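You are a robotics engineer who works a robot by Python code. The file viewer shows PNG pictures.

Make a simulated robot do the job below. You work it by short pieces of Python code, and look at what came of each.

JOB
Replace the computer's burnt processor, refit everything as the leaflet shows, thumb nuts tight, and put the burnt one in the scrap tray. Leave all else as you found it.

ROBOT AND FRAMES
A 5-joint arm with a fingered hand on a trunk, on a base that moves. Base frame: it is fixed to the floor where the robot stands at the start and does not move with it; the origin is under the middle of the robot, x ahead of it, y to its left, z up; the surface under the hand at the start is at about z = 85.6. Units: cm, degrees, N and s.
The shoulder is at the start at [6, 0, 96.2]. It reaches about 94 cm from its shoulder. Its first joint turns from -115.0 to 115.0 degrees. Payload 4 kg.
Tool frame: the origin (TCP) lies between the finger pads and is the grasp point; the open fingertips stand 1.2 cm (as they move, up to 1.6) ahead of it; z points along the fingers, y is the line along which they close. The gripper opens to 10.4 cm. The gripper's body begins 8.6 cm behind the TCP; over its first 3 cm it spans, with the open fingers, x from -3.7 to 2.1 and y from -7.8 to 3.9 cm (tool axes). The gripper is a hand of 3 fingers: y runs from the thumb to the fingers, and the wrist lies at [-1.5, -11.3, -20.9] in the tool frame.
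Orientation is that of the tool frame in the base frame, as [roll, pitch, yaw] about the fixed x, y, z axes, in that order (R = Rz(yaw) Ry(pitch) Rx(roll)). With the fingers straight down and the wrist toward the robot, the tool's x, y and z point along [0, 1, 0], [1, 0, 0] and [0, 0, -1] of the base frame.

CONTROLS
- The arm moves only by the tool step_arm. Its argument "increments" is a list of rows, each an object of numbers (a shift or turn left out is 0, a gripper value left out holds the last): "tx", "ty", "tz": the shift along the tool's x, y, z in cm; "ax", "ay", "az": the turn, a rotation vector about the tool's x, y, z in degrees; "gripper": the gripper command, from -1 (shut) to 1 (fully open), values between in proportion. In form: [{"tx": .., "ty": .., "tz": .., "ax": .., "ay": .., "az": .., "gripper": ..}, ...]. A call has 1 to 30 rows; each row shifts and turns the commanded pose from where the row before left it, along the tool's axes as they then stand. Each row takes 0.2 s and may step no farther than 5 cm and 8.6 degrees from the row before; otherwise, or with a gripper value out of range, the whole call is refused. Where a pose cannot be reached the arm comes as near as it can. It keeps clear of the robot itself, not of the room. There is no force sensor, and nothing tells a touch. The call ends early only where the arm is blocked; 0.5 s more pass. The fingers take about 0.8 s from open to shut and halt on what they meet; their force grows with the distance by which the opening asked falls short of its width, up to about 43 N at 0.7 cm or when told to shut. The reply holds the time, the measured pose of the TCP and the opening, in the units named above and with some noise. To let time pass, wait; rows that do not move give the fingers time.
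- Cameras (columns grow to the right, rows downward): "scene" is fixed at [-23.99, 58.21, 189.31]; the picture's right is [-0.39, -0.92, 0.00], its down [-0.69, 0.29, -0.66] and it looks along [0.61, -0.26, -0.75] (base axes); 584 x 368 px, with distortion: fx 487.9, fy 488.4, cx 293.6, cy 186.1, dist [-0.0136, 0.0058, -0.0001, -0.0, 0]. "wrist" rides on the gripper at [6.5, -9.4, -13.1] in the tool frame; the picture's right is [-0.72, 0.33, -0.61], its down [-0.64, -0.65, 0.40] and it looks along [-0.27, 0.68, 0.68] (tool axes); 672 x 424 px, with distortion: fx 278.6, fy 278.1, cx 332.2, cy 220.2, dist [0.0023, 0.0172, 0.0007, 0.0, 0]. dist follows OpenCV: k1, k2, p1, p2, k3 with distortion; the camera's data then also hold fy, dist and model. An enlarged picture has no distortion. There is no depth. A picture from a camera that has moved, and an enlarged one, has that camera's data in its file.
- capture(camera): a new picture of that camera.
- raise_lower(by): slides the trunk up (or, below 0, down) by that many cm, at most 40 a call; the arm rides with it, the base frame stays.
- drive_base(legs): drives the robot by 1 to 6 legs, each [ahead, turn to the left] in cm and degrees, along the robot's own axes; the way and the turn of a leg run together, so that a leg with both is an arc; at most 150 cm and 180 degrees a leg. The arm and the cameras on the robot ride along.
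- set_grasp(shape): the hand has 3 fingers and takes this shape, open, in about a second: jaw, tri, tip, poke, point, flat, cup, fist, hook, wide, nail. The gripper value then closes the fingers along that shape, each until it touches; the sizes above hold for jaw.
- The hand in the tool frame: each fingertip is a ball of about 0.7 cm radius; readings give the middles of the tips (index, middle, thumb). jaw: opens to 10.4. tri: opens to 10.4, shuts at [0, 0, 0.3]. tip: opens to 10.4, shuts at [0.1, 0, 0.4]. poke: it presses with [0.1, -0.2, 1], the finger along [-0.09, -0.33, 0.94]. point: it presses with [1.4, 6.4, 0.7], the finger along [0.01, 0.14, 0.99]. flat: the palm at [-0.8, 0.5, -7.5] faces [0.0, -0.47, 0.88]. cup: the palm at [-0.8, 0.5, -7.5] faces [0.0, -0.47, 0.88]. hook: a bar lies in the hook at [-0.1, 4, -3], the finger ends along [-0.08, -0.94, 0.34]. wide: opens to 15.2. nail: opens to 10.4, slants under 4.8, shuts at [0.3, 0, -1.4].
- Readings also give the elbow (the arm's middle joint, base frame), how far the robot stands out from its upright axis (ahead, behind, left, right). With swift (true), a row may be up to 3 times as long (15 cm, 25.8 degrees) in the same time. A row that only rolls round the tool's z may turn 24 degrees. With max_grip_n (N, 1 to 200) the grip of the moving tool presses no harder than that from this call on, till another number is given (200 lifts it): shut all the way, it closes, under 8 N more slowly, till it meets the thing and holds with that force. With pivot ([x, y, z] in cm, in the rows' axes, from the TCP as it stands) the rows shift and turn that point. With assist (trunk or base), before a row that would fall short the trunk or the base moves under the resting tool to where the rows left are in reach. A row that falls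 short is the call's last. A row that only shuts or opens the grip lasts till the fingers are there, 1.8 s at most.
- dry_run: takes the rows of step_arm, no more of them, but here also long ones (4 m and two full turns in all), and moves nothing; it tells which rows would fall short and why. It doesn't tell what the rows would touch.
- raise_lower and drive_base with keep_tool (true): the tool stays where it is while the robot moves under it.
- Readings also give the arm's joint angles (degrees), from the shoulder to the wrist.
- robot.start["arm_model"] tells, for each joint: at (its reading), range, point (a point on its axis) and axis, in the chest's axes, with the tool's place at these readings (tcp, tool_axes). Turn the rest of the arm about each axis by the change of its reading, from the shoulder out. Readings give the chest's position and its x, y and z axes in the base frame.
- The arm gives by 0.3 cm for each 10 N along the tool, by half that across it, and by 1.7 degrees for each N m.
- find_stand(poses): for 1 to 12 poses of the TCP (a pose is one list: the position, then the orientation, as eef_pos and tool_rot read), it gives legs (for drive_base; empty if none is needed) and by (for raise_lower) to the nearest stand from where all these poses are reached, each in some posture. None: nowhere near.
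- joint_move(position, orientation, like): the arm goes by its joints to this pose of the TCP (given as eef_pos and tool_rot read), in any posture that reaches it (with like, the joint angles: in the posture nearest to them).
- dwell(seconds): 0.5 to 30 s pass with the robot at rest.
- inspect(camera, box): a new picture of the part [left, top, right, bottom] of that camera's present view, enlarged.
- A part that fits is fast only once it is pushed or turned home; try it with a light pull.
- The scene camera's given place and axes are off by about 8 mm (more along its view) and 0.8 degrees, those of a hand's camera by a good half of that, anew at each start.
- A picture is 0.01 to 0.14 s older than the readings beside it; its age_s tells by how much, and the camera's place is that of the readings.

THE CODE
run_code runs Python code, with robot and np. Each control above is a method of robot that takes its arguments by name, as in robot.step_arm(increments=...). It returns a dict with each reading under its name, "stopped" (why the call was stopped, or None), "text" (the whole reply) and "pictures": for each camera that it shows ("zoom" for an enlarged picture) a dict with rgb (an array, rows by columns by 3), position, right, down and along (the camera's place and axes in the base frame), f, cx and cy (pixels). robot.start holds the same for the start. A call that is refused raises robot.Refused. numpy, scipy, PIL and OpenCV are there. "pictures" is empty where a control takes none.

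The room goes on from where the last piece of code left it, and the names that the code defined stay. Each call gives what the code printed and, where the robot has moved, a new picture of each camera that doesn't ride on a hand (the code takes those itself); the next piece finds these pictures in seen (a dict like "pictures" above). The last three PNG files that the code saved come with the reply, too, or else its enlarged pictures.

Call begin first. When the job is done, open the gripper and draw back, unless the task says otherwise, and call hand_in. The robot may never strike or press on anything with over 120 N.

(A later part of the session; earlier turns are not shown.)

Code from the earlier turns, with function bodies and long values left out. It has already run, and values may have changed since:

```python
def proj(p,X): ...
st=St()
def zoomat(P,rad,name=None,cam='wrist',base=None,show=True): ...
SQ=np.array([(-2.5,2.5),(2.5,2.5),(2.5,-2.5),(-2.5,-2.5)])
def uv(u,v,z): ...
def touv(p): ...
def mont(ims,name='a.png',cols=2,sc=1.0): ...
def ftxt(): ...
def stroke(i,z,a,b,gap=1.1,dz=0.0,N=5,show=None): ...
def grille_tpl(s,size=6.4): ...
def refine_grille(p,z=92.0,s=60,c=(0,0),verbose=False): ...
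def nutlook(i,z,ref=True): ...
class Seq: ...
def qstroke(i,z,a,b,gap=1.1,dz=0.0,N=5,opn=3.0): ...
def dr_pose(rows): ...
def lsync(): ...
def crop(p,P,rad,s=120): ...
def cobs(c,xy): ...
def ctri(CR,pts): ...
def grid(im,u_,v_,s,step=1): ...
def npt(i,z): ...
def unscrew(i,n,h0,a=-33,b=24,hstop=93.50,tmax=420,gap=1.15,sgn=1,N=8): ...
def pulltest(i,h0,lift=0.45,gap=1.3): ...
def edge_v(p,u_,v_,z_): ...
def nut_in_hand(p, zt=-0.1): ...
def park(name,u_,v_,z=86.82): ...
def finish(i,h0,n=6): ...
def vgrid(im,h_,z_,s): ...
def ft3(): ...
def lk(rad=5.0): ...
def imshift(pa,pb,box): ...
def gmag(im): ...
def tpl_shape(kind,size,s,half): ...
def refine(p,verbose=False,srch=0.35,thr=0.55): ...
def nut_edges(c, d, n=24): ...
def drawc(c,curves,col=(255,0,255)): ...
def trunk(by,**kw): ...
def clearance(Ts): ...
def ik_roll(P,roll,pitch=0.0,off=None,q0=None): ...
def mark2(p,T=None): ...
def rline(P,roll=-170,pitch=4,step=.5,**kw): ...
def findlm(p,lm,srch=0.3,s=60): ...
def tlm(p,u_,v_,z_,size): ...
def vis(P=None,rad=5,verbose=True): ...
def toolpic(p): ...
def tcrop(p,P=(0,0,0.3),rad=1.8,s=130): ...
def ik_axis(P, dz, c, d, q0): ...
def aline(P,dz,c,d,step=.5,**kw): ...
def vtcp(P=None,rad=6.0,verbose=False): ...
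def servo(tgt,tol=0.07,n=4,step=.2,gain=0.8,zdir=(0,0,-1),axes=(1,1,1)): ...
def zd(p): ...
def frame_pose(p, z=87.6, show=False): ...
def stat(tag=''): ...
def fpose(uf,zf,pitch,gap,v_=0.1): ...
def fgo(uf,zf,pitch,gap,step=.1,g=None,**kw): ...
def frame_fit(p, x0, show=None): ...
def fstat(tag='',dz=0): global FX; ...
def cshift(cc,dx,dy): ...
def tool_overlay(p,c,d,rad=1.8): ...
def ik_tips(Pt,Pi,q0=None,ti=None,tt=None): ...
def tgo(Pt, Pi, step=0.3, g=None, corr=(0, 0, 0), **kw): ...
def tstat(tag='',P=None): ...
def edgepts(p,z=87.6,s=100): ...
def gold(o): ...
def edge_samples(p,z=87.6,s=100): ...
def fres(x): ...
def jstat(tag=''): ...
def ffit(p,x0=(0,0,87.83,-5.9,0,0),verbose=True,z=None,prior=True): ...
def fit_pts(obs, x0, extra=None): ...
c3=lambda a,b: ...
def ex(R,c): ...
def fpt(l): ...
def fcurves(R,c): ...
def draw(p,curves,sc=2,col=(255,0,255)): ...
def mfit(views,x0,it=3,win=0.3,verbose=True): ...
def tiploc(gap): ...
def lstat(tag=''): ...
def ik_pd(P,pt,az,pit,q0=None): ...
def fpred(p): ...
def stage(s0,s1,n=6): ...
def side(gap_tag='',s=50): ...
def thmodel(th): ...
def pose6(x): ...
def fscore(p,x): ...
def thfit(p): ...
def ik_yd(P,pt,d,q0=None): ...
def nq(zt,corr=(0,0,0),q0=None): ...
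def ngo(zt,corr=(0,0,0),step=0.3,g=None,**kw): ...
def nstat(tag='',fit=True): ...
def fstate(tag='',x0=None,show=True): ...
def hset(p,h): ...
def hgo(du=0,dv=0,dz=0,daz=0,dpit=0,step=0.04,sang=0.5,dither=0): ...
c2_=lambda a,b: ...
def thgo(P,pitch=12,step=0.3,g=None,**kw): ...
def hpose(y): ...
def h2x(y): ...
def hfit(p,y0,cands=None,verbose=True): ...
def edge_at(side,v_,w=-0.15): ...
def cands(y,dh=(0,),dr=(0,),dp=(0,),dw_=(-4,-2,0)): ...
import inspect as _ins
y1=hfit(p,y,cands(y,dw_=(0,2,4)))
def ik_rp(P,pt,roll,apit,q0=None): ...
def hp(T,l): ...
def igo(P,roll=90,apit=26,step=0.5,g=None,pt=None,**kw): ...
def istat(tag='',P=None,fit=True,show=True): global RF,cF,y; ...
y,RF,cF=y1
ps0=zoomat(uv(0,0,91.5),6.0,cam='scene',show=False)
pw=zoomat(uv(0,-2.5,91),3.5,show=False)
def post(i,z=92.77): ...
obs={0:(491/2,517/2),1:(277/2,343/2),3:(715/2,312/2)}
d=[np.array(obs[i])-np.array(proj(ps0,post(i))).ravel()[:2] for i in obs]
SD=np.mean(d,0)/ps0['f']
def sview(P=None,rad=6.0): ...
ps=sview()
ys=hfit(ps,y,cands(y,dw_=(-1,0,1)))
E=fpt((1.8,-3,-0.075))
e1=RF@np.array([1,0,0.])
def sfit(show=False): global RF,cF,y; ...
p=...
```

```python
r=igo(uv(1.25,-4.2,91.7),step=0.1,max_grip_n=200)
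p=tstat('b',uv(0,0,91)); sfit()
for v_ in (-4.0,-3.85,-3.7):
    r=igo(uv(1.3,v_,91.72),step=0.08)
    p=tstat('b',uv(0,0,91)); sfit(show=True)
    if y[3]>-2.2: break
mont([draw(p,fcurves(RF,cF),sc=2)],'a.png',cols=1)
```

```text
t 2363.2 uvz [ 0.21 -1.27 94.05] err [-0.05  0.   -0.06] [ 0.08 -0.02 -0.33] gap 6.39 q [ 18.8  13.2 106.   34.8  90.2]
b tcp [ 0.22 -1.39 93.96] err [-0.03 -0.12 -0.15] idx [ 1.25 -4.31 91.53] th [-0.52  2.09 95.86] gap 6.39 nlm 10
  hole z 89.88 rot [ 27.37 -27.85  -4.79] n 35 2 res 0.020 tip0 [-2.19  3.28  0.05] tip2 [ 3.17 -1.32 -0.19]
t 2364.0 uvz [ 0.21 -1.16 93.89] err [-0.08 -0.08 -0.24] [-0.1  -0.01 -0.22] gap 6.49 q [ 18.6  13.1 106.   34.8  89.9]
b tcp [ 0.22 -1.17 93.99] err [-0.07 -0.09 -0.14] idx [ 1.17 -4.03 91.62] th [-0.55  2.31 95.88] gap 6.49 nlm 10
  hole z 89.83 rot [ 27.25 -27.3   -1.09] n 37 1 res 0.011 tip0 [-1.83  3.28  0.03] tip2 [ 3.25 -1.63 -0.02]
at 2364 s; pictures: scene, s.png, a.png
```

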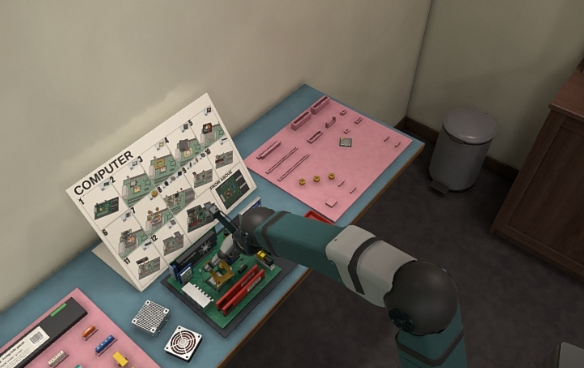

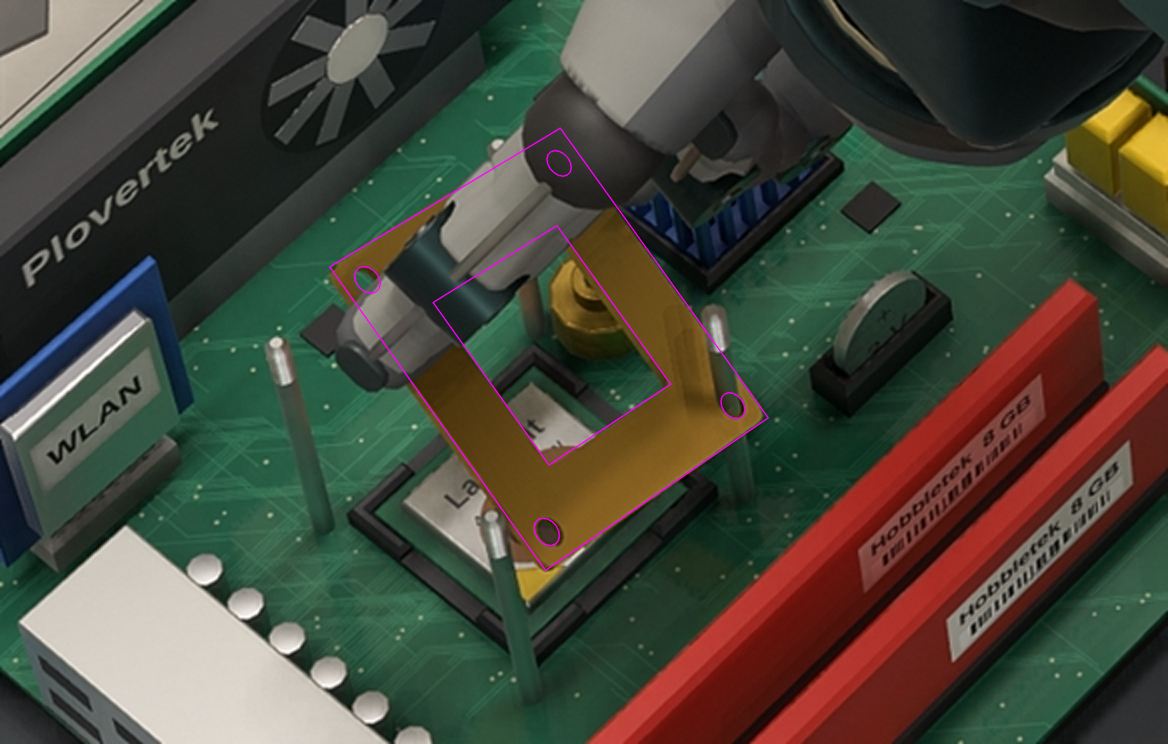

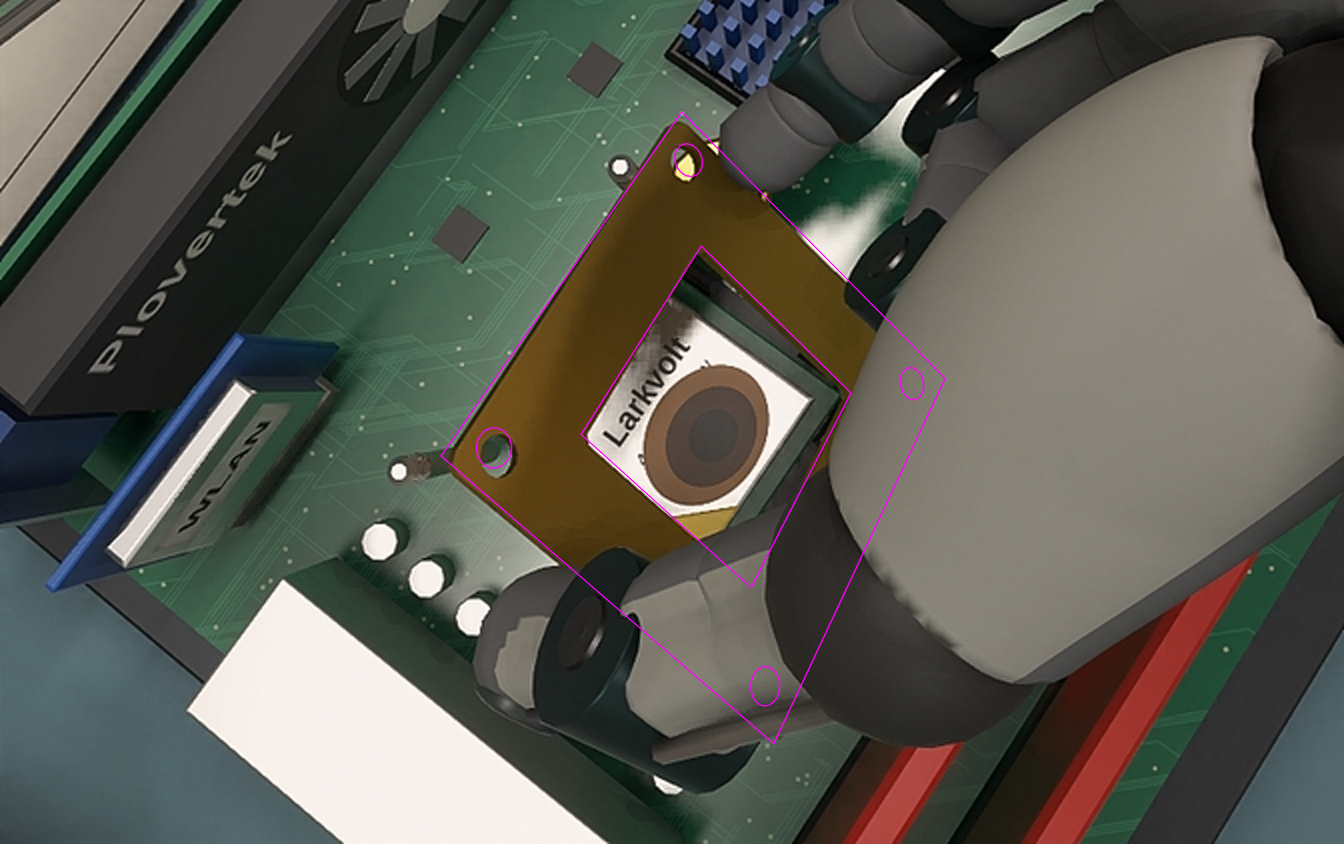

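```python
r=igo(uv(1.0,-4.9,91.8),step=0.3)
sfit()
print(ft3())
IX=np.array(st.r['fingertips'][0]); print(IX)
r=igo(uv(-3.0,-4.3,91.5),apit=22,step=0.8)
r=igo(uv(-3.35,-3.75,89.6),apit=22,step=0.5)
p=tstat('c',uv(0,0,90)); sfit(show=True)
r=igo(uv(-3.3,-3.7,88.6),apit=22,step=0.3)
p=tstat('c',uv(0,0,90)); ps=sfit(show=True)
print(touv(fpt((-3,-3,-0.15))))
mont([draw(p,fcurves(RF,cF),sc=2)],'a.png',cols=1)
```

```text
t 2365.1 uvz [-0.02 -2.02 93.93] err [-0.06 -0.06 -0.28] [-0.   -0.01 -0.04] gap 6.48 q [ 19.5  12.7 106.7  34.6  90. ]
  hole z 89.87 rot [ 27.26 -27.41  -0.77] n 39 2 res 0.019 tip0 [-1.82  3.26 -0.02] tip2 [ 3.24 -1.69 -0.06]
gap 6.48 [-0.04  3.81  0.41 -0.86 -0.33 -4.7  -0.04 -4.02  0.36]
[-0.04  3.81  0.41]
t 2366.5 uvz [-3.97 -1.48 93.72] err [-0.22 -0.04 -0.22] [-0.1  -0.    0.17] gap 6.48 q [ 19.3   8.5 111.2  38.1  89.8]
t 2368.0 uvz [-4.36 -0.88 91.99] err [-0.23  0.02 -0.05] [-0.09 -0.01  0.  ] gap 6.48 q [ 18.7   9.4 113.3  35.2  89.9]
c tcp [-4.22 -0.92 91.89] err [-0.09 -0.02 -0.15] idx [-3.44 -3.77 89.45] th [-4.85  2.55 93.85] gap 6.48 nlm 16
  hole z 89.92 rot [ 27.31 -27.74  -0.49] n 49 2 res 0.019 tip0 [-1.81  3.23 -0.07] tip2 [ 3.22 -1.74 -0.12]
t 2369.2 uvz [-4.18 -0.87 91.02] err [-0.1  -0.02 -0.02] [ 0.   -0.01  0.18] gap 6.48 q [ 18.7  10.3 113.7  33.8  89.8]
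c tcp [-4.14 -0.94 91.06] err [-0.06 -0.08  0.02] idx [-3.35 -3.79 88.62] th [-4.78  2.54 93.01] gap 6.48 nlm 14
  hole z 89.93 rot [ 27.34 -27.75  -0.37] n 49 3 res 0.020 tip0 [-1.8   3.22 -0.08] tip2 [ 3.22 -1.75 -0.13]
[-2.88 -2.87 89.43]
at 2369 s; pictures: scene, s.png, a.png
```

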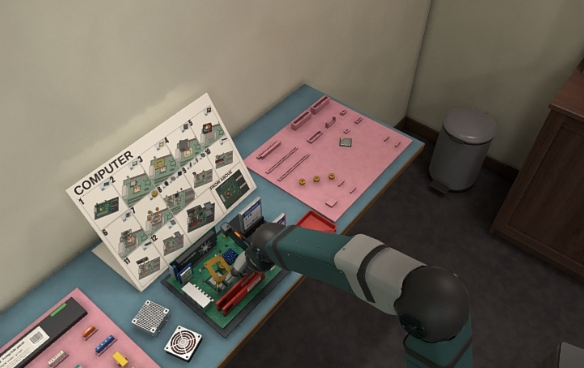

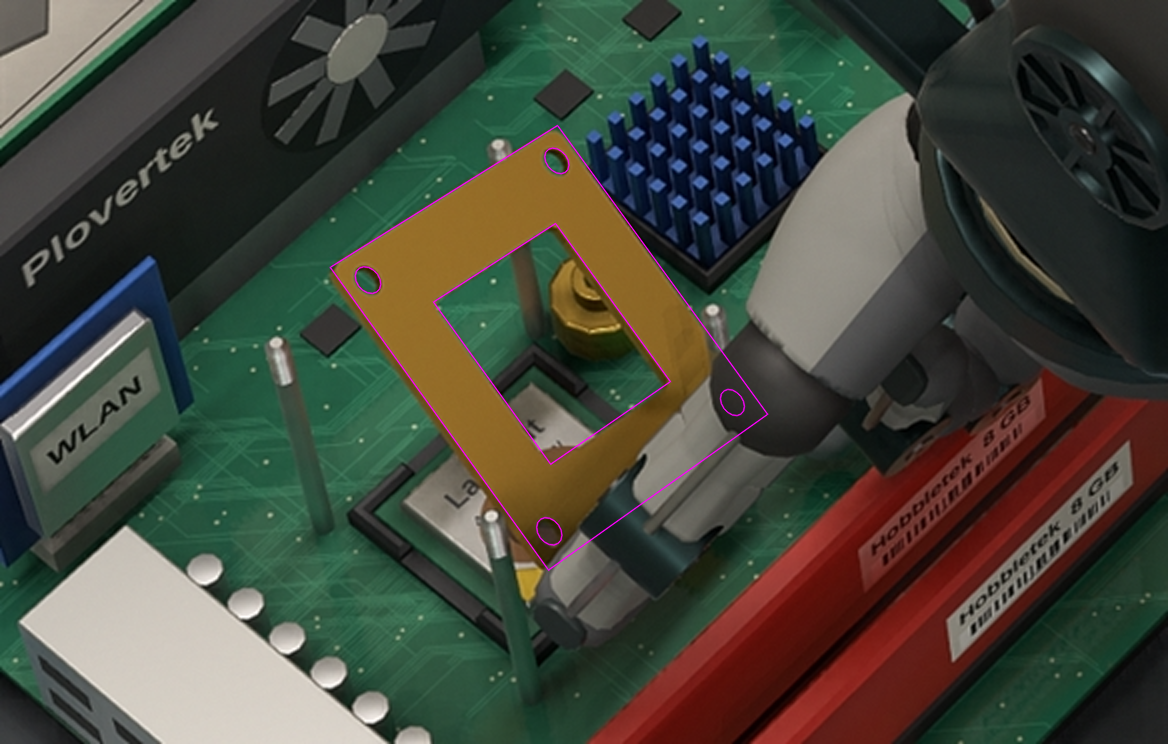

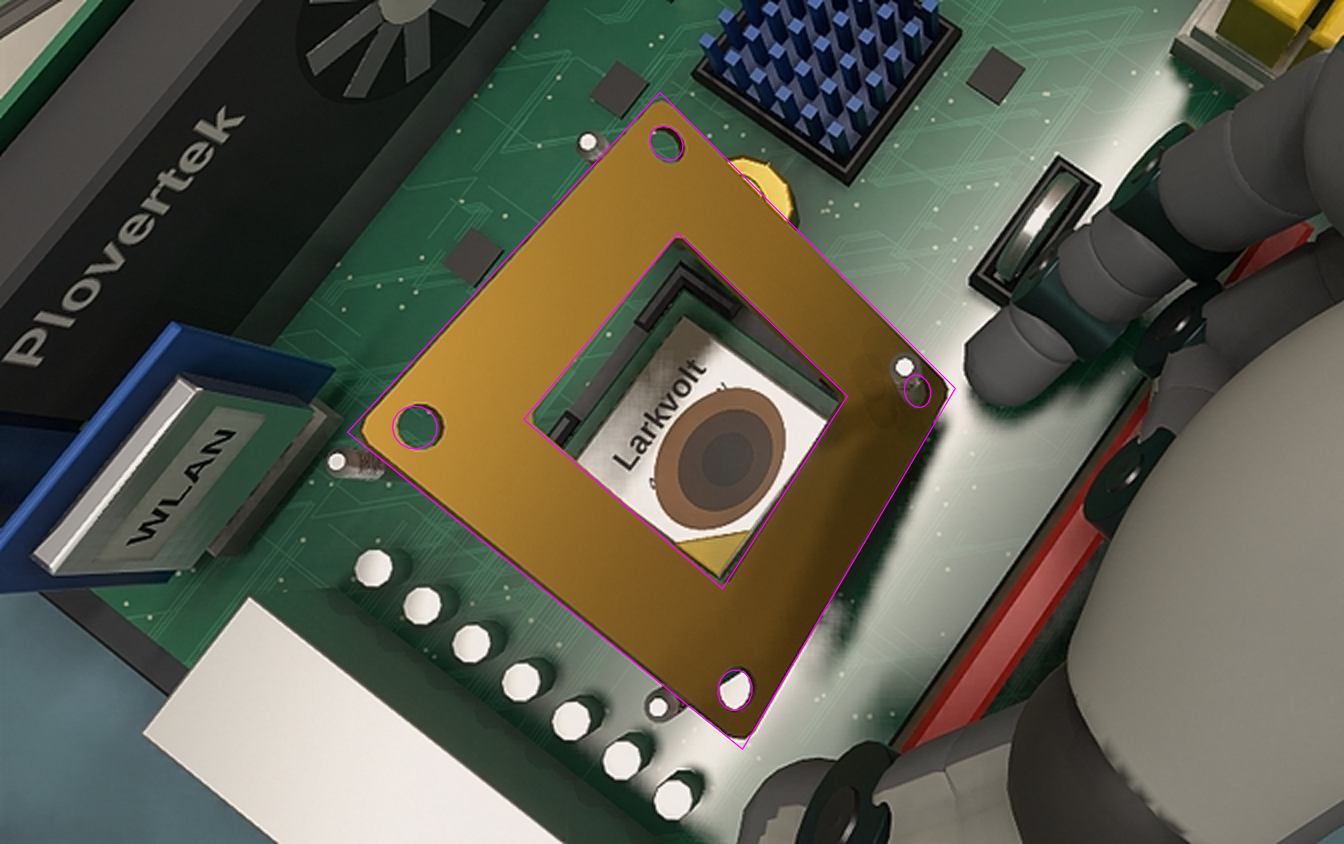

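```python
def step_i(u_,v_,z_,step=0.1,apit=22,show=False):
    r=igo(uv(u_,v_,z_),apit=apit,step=step)
    p=tstat('  ',uv(0,0,90)); ps=sfit(show=show)
    if show: mont([draw(p,fcurves(RF,cF),sc=2)],'a.png',cols=1)
    return p,ps
step_i(-3.05,-3.1,88.6)
step_i(-2.92,-2.9,88.62)
for z_ in (88.85,89.05,89.25):
    p,ps=step_i(-2.9,-2.85,z_,step=0.06,show=(z_>89.2))
```

```text
t 2370.6 uvz [-4.06 -0.89 90.94] err [-0.2  -0.63 -0.1 ] [-0.17  0.1  -0.14] gap 6.48 q [ 18.6  10.6 113.2  34.2  89.5]
   tcp [-4.03 -0.88 91.1 ] err [-0.17 -0.61  0.06] idx [-3.23 -3.72 88.67] th [-4.69  2.59 93.06] gap 6.48 nlm 15
  hole z 89.91 rot [ 27.26 -27.73  -0.55] n 49 2 res 0.020 tip0 [-1.81  3.23 -0.06] tip2 [ 3.22 -1.73 -0.12]
t 2371.6 uvz [-3.85 -0.64 91.24] err [-0.11 -0.58  0.18] [-0.27  0.3  -0.1 ] gap 6.48 q [ 18.5  10.9 112.7  34.7  89.2]
   tcp [-3.9  -0.76 91.15] err [-0.15 -0.69  0.08] idx [-3.09 -3.61 88.71] th [-4.57  2.71 93.09] gap 6.48 nlm 15
  hole z 89.91 rot [ 27.29 -27.72  -0.5 ] n 48 2 res 0.020 tip0 [-1.81  3.23 -0.06] tip2 [ 3.22 -1.73 -0.12]
t 2372.5 uvz [-3.87 -0.11 91.14] err [-0.14 -0.09 -0.15] [-0.19  0.19 -0.03] gap 6.5 q [ 17.9  10.9 112.7  34.6  89.7]
   tcp [-3.78 -0.23 91.14] err [-0.05 -0.21 -0.15] idx [-2.89 -3.14 88.69] th [-4.47  3.23 93.1 ] gap 6.5 nlm 15
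  hole z 89.93 rot [ 27.28 -27.68  -0.39] n 44 2 res 0.019 tip0 [-1.81  3.23 -0.08] tip2 [ 3.22 -1.75 -0.12]
t 2373.8 uvz [-3.82  0.   91.21] err [-0.09  0.02 -0.28] [-0.09  0.19  0.09] gap 6.49 q [ 17.6  10.5 112.8  34.8  90. ]
   tcp [-3.88 -0.01 91.36] err [-0.15  0.   -0.13] idx [-3.02 -3.07 88.82] th [-4.56  3.45 93.33] gap 6.49 nlm 15
  hole z 89.95 rot [ 27.33 -27.63  -0.34] n 43 2 res 0.012 tip0 [-1.81  3.22 -0.09] tip2 [ 3.21 -1.76 -0.13]
t 2375.1 uvz [-3.73 -0.12 91.63] err [-0.01 -0.11 -0.06] [ 0.01  0.28 -0.16] gap 6.64 q [ 17.7  10.6 112.3  35.3  90.1]
   tcp [-3.72 -0.09 91.57] err [ 0.01 -0.07 -0.13] idx [-2.77 -3.18 88.98] th [-4.39  3.37 93.53] gap 6.64 nlm 15
  hole z 89.96 rot [ 27.3  -27.34  -0.52] n 36 2 res 0.010 tip0 [-1.84  3.21 -0.1 ] tip2 [ 3.2  -1.75 -0.12]
at 2375 s; pictures: scene, s.png, a.png
```

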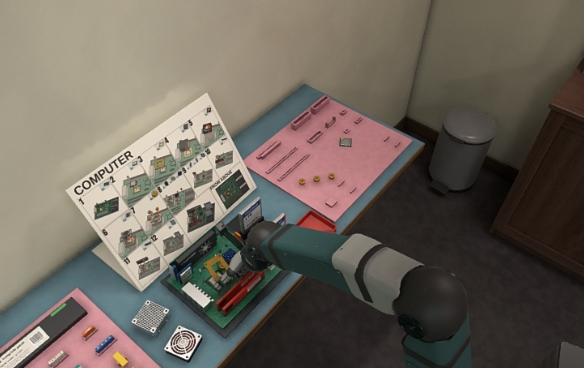

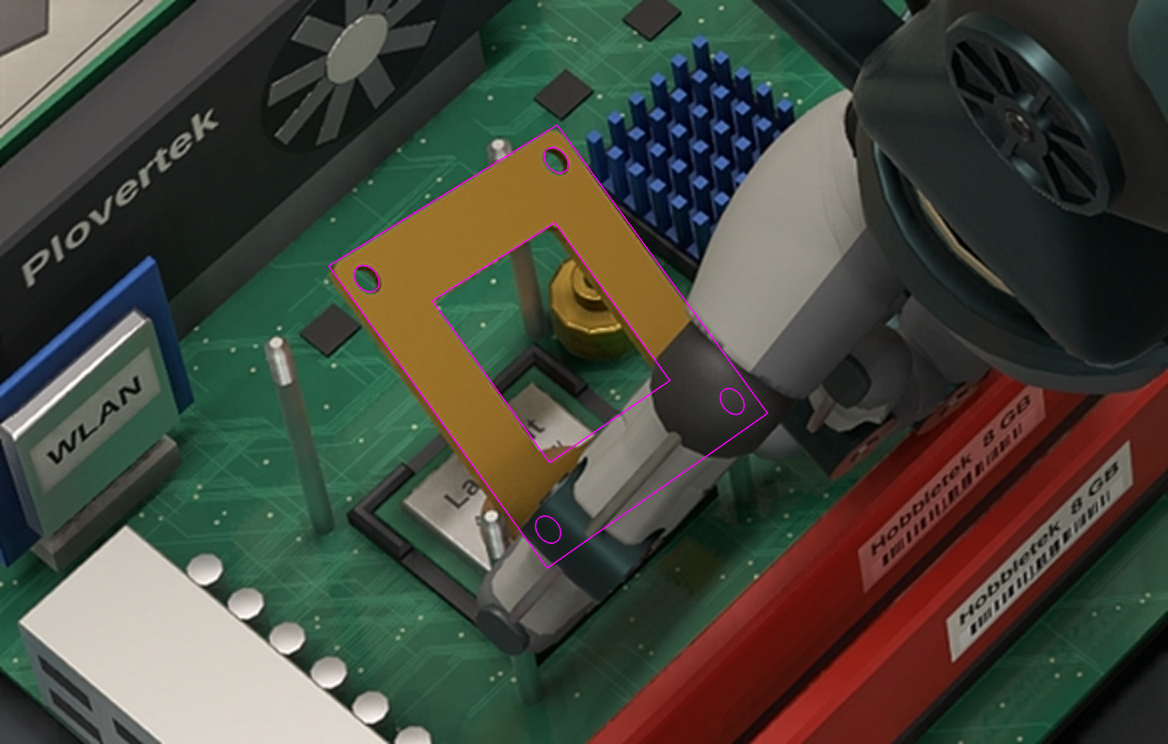

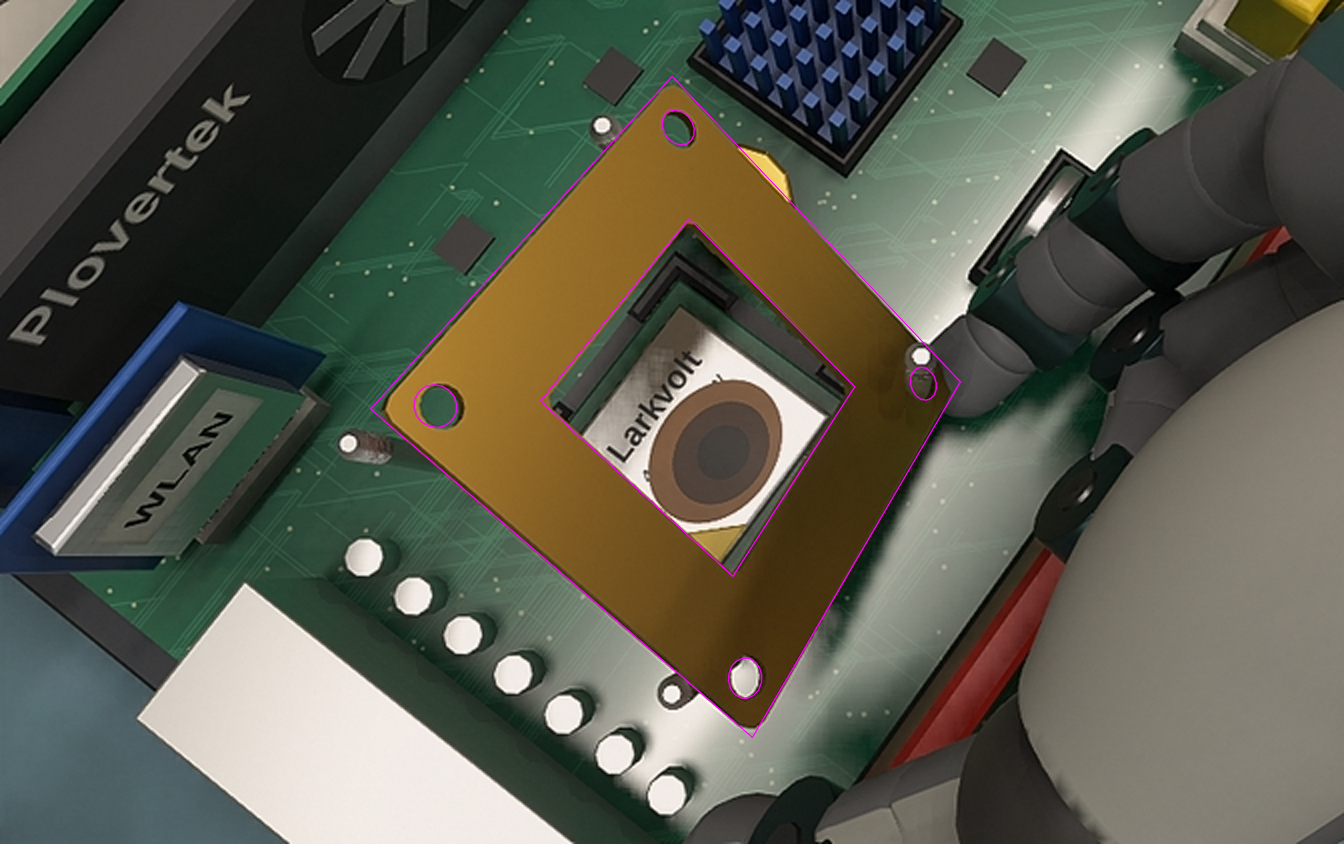

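```python
for z_ in (89.45,89.65):
    p,ps=step_i(-2.98,-2.72,z_,step=0.05,show=True)
    print(ft3())
```

```text
t 2376.8 uvz [-3.77 -0.11 91.8 ] err [ 0.04 -0.22 -0.09] [ 0.08  0.18 -0.18] gap 6.4 q [ 17.6  10.2 112.3  35.6  90.1]
   tcp [-3.86 -0.04 91.89] err [-0.05 -0.15  0.  ] idx [-2.99 -2.9  89.47] th [-4.54  3.42 93.85] gap 6.4 nlm 11
  hole z 90.68 rot [ 23.85 -23.51  -2.59] n 47 2 res 0.011 tip0 [-2.32  2.93 -0.27] tip2 [ 2.89 -1.84 -0.33]
gap 6.40 [ 0.02  3.83  0.4  -0.98 -0.32 -4.77 -0.04 -4.02  0.36]
t 2377.8 uvz [-3.91  0.05 92.05] err [-0.09 -0.07 -0.04] [ 0.17  0.08 -0.14] gap 6.41 q [ 17.6  10.  112.2  35.8  90.1]
   tcp [-3.86  0.02 92.05] err [-0.05 -0.09 -0.04] idx [-2.98 -2.94 89.56] th [-4.55  3.48 94.01] gap 6.41 nlm 12
  hole z 90.80 rot [ 22.83 -22.38  -2.88] n 46 2 res 0.011 tip0 [-2.39  2.89 -0.26] tip2 [ 2.85 -1.86 -0.32]
gap 6.41 [ 0.    3.95  0.39 -0.98 -0.32 -4.77 -0.04 -4.02  0.36]
at 2378 s; pictures: scene, s.png, a.png
```

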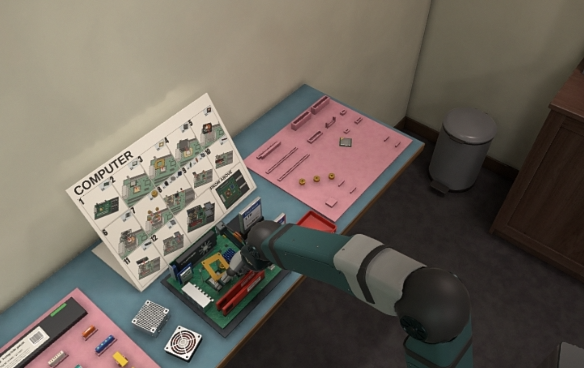

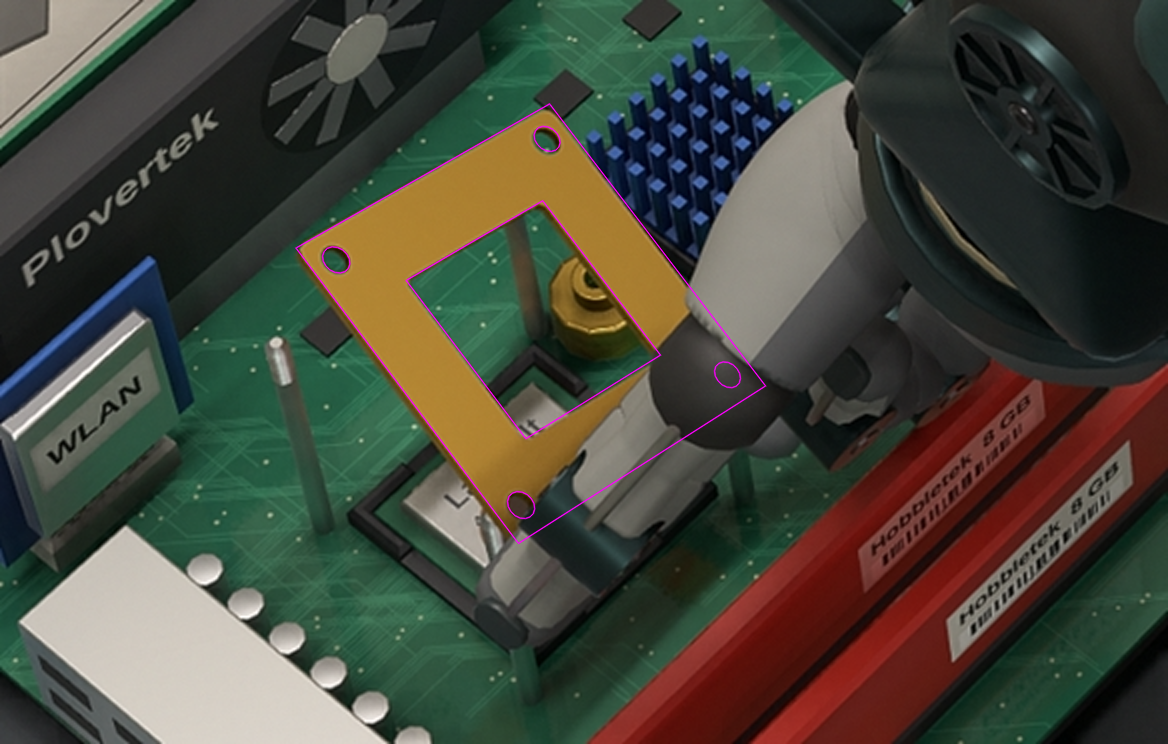

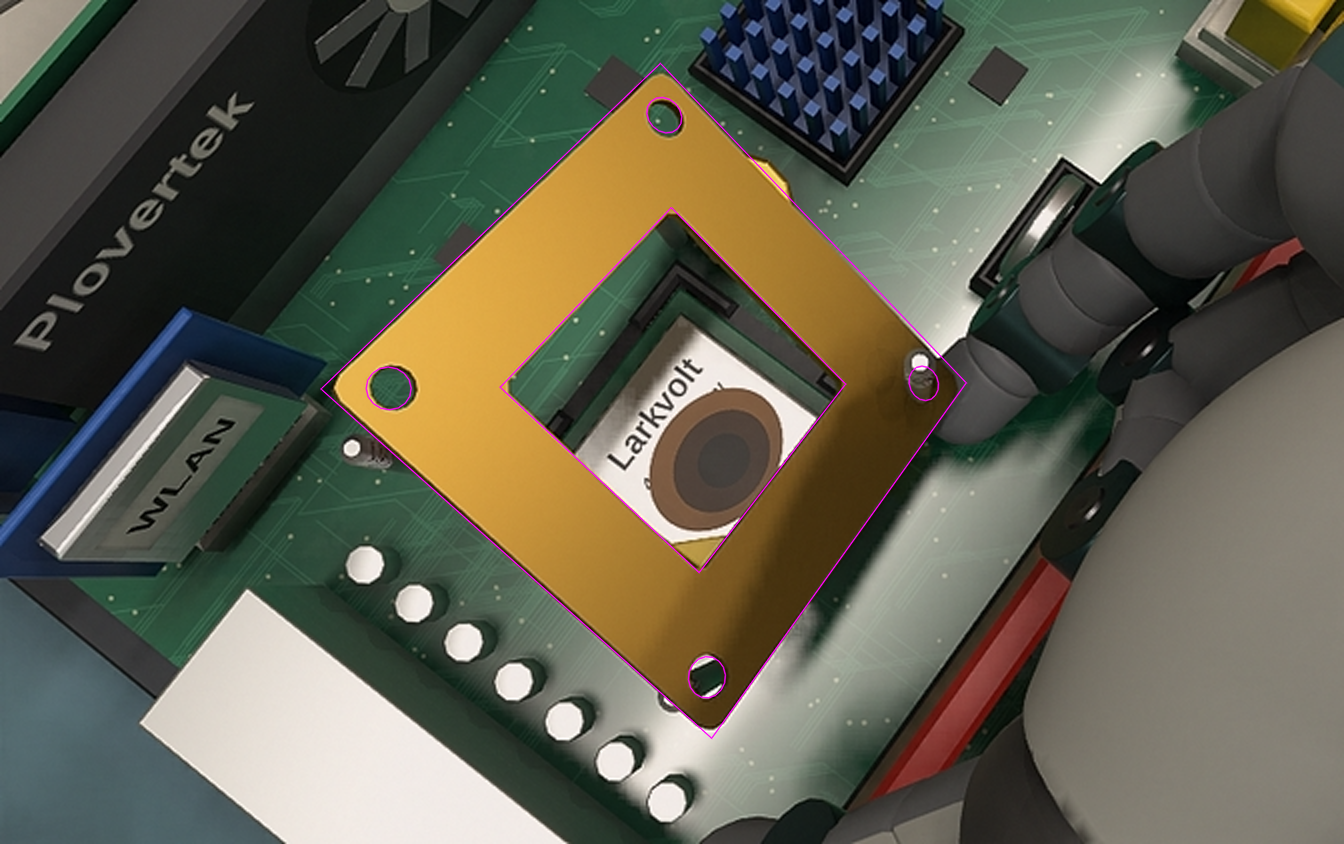

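```python
for z_ in (89.9,90.15,90.4):
    p,ps=step_i(-3.02,-2.78,z_,step=0.06,show=True)
```

```text
t 2379.3 uvz [-3.93  0.   92.39] err [-0.08 -0.05  0.05] [ 0.09  0.18 -0.  ] gap 6.77 q [ 17.6   9.8 112.   36.3  90. ]
   tcp [-3.91  0.01 92.33] err [-0.06 -0.05 -0.02] idx [-3.01 -2.87 89.81] th [-4.59  3.46 94.29] gap 6.77 nlm 11
  hole z 91.04 rot [ 20.8  -20.17  -3.29] n 47 2 res 0.012 tip0 [-2.51  2.81 -0.26] tip2 [ 2.77 -1.9  -0.31]
t 2380.6 uvz [-3.88  0.07 92.47] err [-0.03  0.01 -0.12] [-0.09  0.29  0.02] gap 6.43 q [ 17.7   9.6 111.9  36.6  90. ]
   tcp [-3.9  -0.03 92.5 ] err [-0.05 -0.08 -0.09] idx [-3.   -2.98 90.04] th [-4.59  3.43 94.46] gap 6.43 nlm 12
  hole z 91.22 rot [ 19.08 -18.98  -3.38] n 48 2 res 0.012 tip0 [-2.56  2.75 -0.26] tip2 [ 2.72 -1.96 -0.35]
t 2382.0 uvz [-3.82 -0.1  92.82] err [ 0.03 -0.15 -0.02] [ 0.    0.08 -0.03] gap 6.36 q [ 17.7   9.2 111.7  37.1  89.9]
   tcp [-3.96 -0.07 92.87] err [-0.11 -0.12  0.03] idx [-3.13 -2.91 90.5 ] th [-4.64  3.39 94.83] gap 6.36 nlm 11
  hole z 91.41 rot [ 17.67 -17.72  -3.19] n 47 2 res 0.010 tip0 [-2.59  2.7  -0.3 ] tip2 [ 2.67 -2.03 -0.39]
at 2382 s; pictures: scene, s.png, a.png
```

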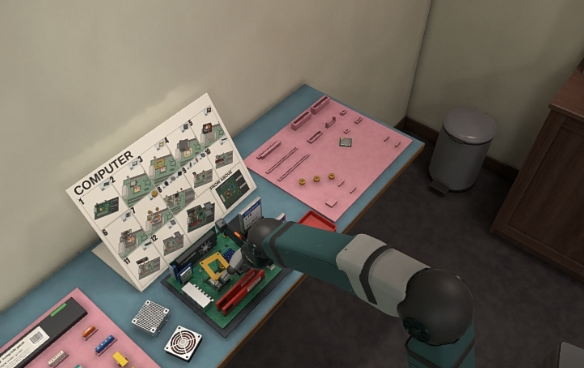

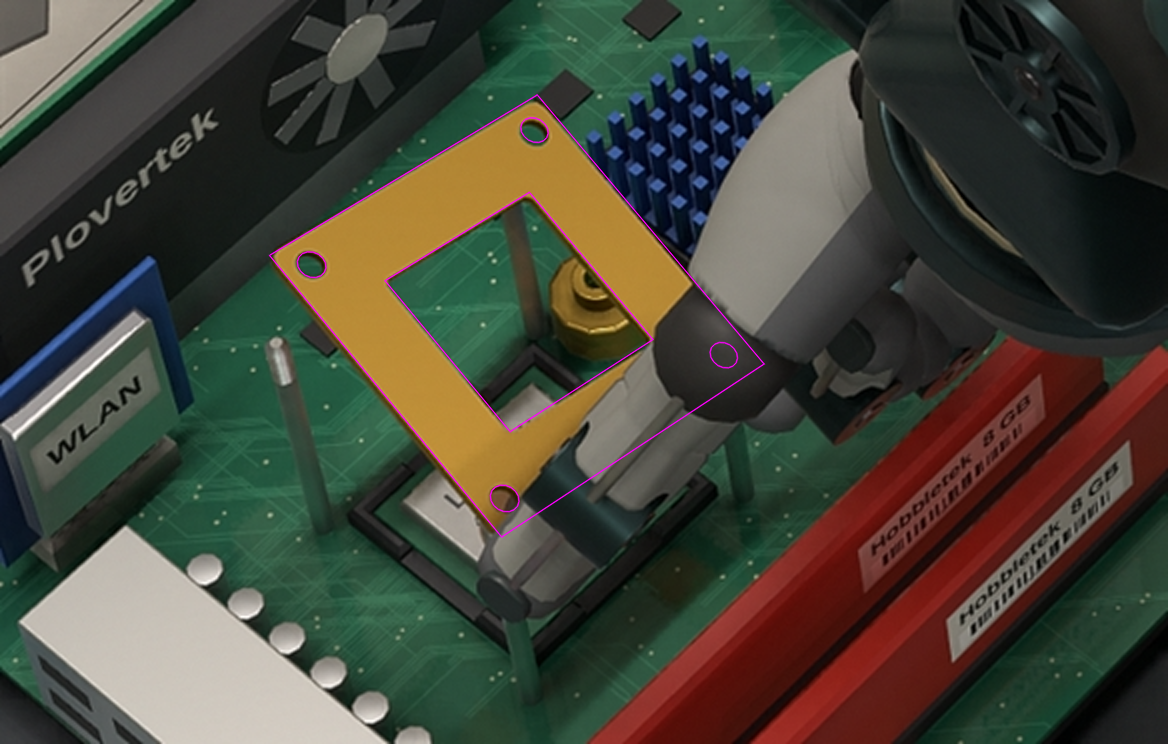

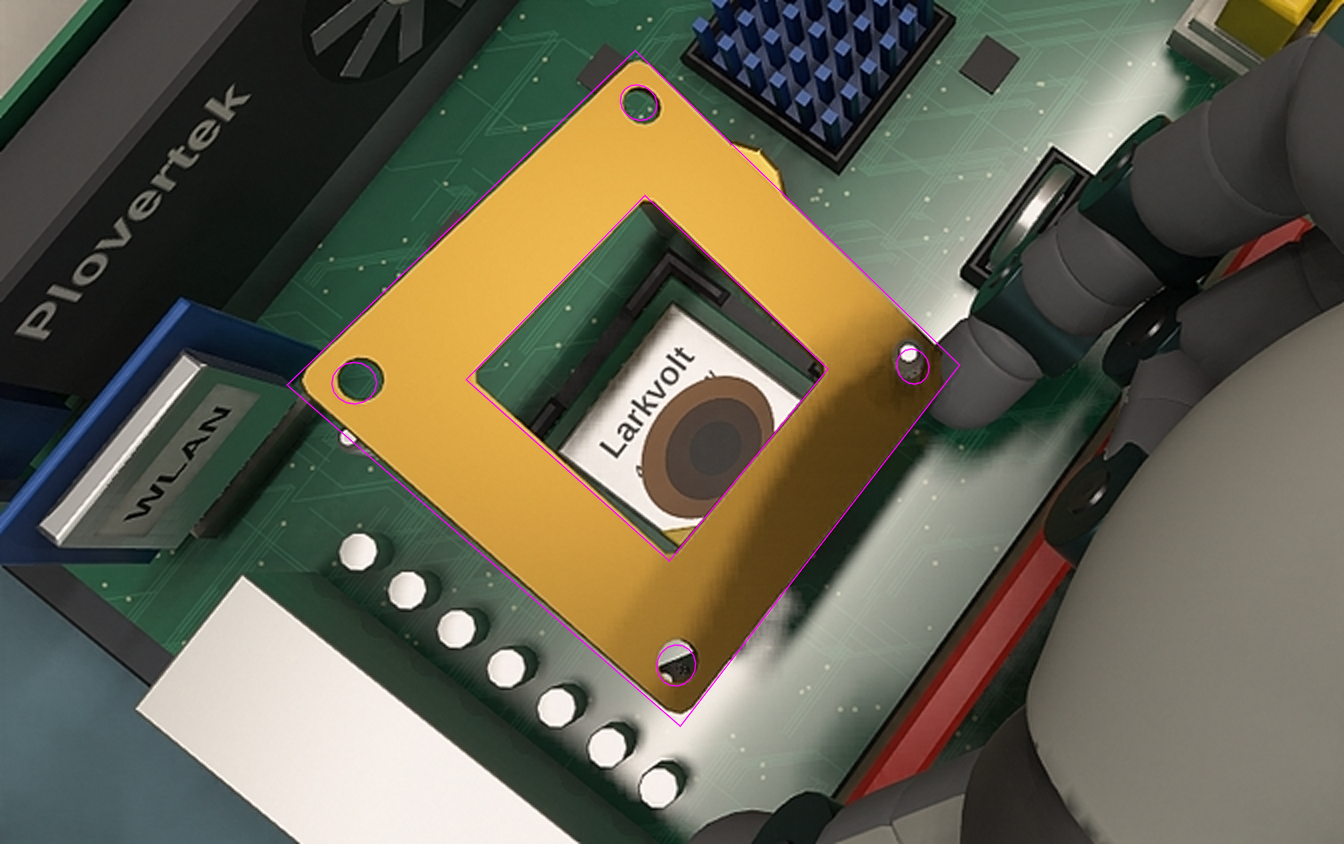

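```python
p,ps=step_i(-3.05,-2.75,90.15,step=0.08)
p,ps=step_i(-3.2,-2.35,90.2,step=0.08)
p,ps=step_i(-3.25,-1.9,90.3,step=0.08,show=True)
```

```text
t 2383.1 uvz [-3.92  0.12 92.53] err [-0.04  0.04 -0.06] [0.1  0.08 0.08] gap 6.43 q [ 17.6   9.5 112.   36.6  90. ]
   tcp [-3.97  0.06 92.57] err [-0.09 -0.02 -0.02] idx [-3.05 -2.79 90.11] th [-4.66  3.52 94.54] gap 6.43 nlm 13
  hole z 91.22 rot [ 18.91 -18.44  -3.72] n 48 2 res 0.011 tip0 [-2.59  2.75 -0.24] tip2 [ 2.72 -1.92 -0.3 ]
t 2384.7 uvz [-4.08  0.46 92.64] err [-0.03 -0.02 -0.  ] [-0.09  0.19 -0.03] gap 6.44 q [ 17.2   9.2 112.2  36.6  90. ]
   tcp [-4.11  0.43 92.63] err [-0.06 -0.05 -0.02] idx [-3.17 -2.42 90.17] th [-4.82  3.89 94.58] gap 6.44 nlm 9
  hole z 91.35 rot [ 18.19 -17.63  -3.46] n 48 2 res 0.011 tip0 [-2.61  2.71 -0.3 ] tip2 [ 2.68 -1.98 -0.34]
t 2386.1 uvz [-4.18  0.9  92.71] err [-0.05 -0.02 -0.03] [0.   0.18 0.02] gap 6.38 q [ 16.7   9.1 112.3  36.7  89.9]
   tcp [-4.21  0.83 92.68] err [-0.08 -0.09 -0.07] idx [-3.25 -2.01 90.22] th [-4.95  4.28 94.63] gap 6.38 nlm 10
  hole z 91.48 rot [ 17.33 -16.82  -3.25] n 43 2 res 0.019 tip0 [-2.62  2.67 -0.34] tip2 [ 2.65 -2.04 -0.38]
at 2386 s; pictures: scene, s.png, a.png
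```

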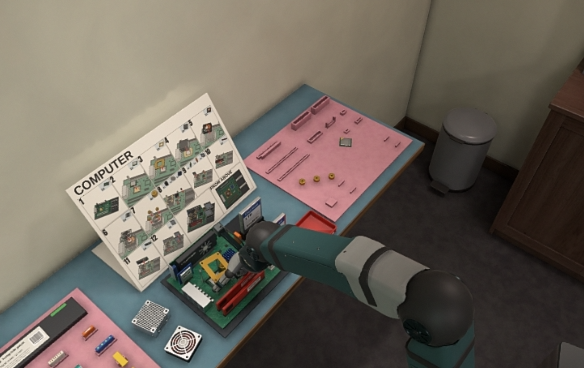

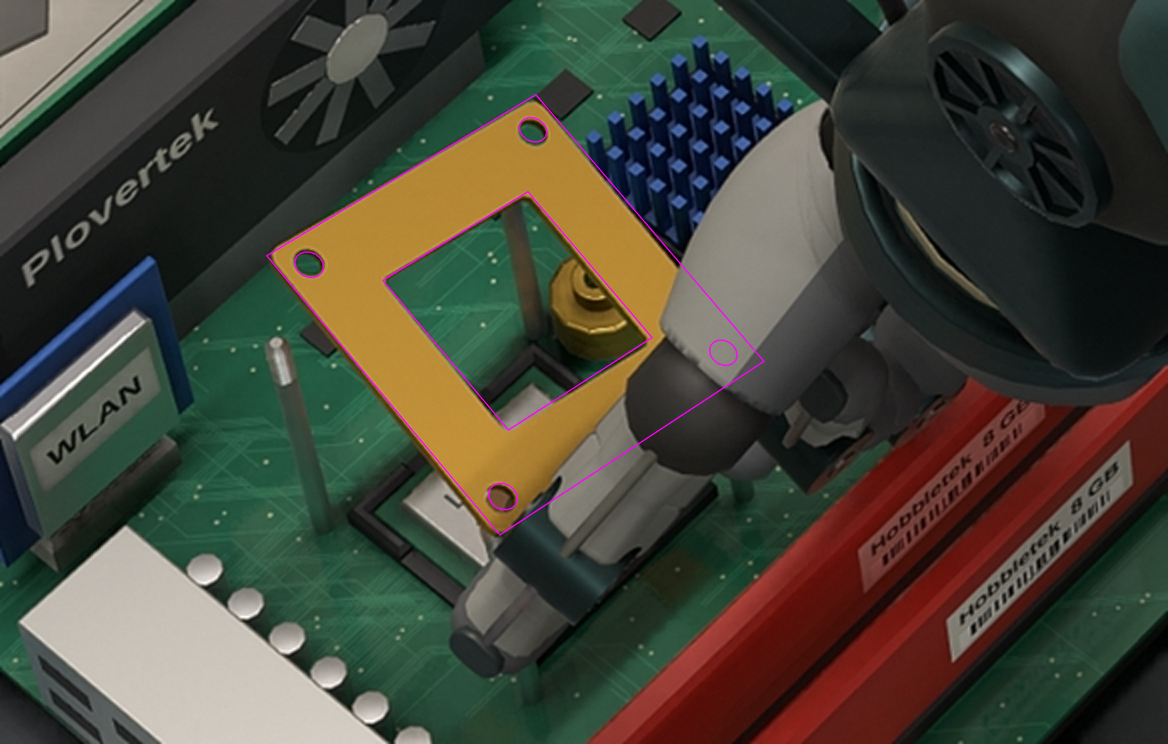

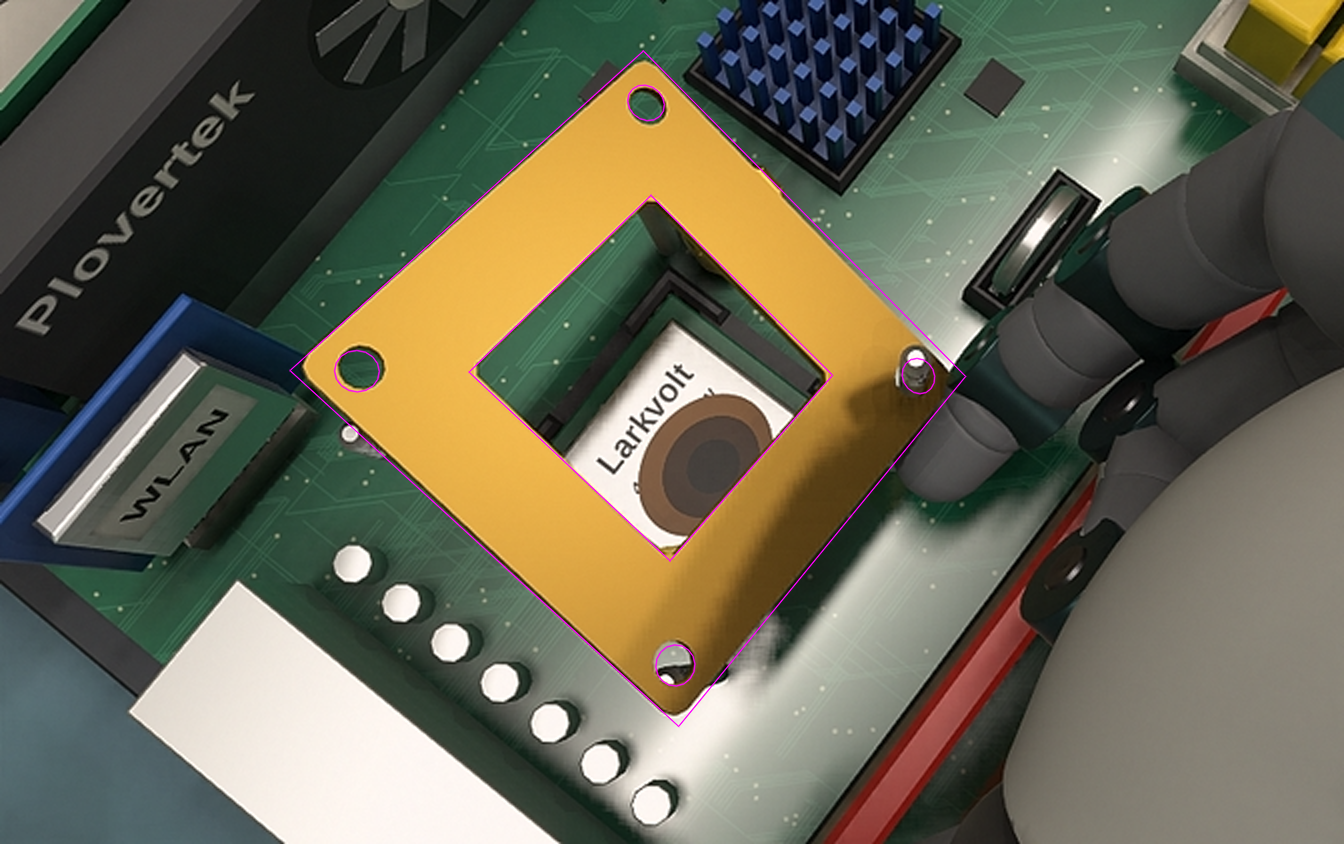

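```python
def qi(u_,v_,z_,step=0.1,apit=22,roll=90):
    import io,contextlib
    with contextlib.redirect_stdout(io.StringIO()):
        r=igo(uv(u_,v_,z_),apit=apit,roll=roll,step=step)
    sfit()
for k in range(2):
    qi(-3.2,-1.9,89.75,0.12)
    qi(-3.2,-1.9,90.2,0.12)
p=tstat('  ',uv(0,0,90)); ps=sfit(show=True); mont([draw(p,fcurves(RF,cF),sc=2)],'a.png',cols=1)
```

```text
hole z 90.97 rot [ 22.24 -21.74  -2.9 ] n 47 3 res 0.011 tip0 [-2.45  2.83 -0.35] tip2 [ 2.79 -1.92 -0.4 ]
  hole z 91.05 rot [ 21.57 -20.97  -3.13] n 44 2 res 0.013 tip0 [-2.5   2.8  -0.35] tip2 [ 2.77 -1.92 -0.39]
  hole z 90.93 rot [ 22.35 -22.18  -2.13] n 47 3 res 0.010 tip0 [-2.36  2.84 -0.34] tip2 [ 2.81 -1.98 -0.39]
  hole z 91.00 rot [ 21.76 -21.09  -2.54] n 46 2 res 0.020 tip0 [-2.43  2.82 -0.33] tip2 [ 2.79 -1.96 -0.36]
   tcp [-4.21  1.01 92.54] err [-0.13  0.09 -0.1 ] idx [-3.38 -1.85 90.12] th [-4.95  4.46 94.51] gap 6.44 nlm 12
  hole z 91.00 rot [ 21.76 -21.07  -2.57] n 45 2 res 0.011 tip0 [-2.43  2.82 -0.33] tip2 [ 2.79 -1.95 -0.36]
at 2391 s; pictures: scene, s.png, a.png
```

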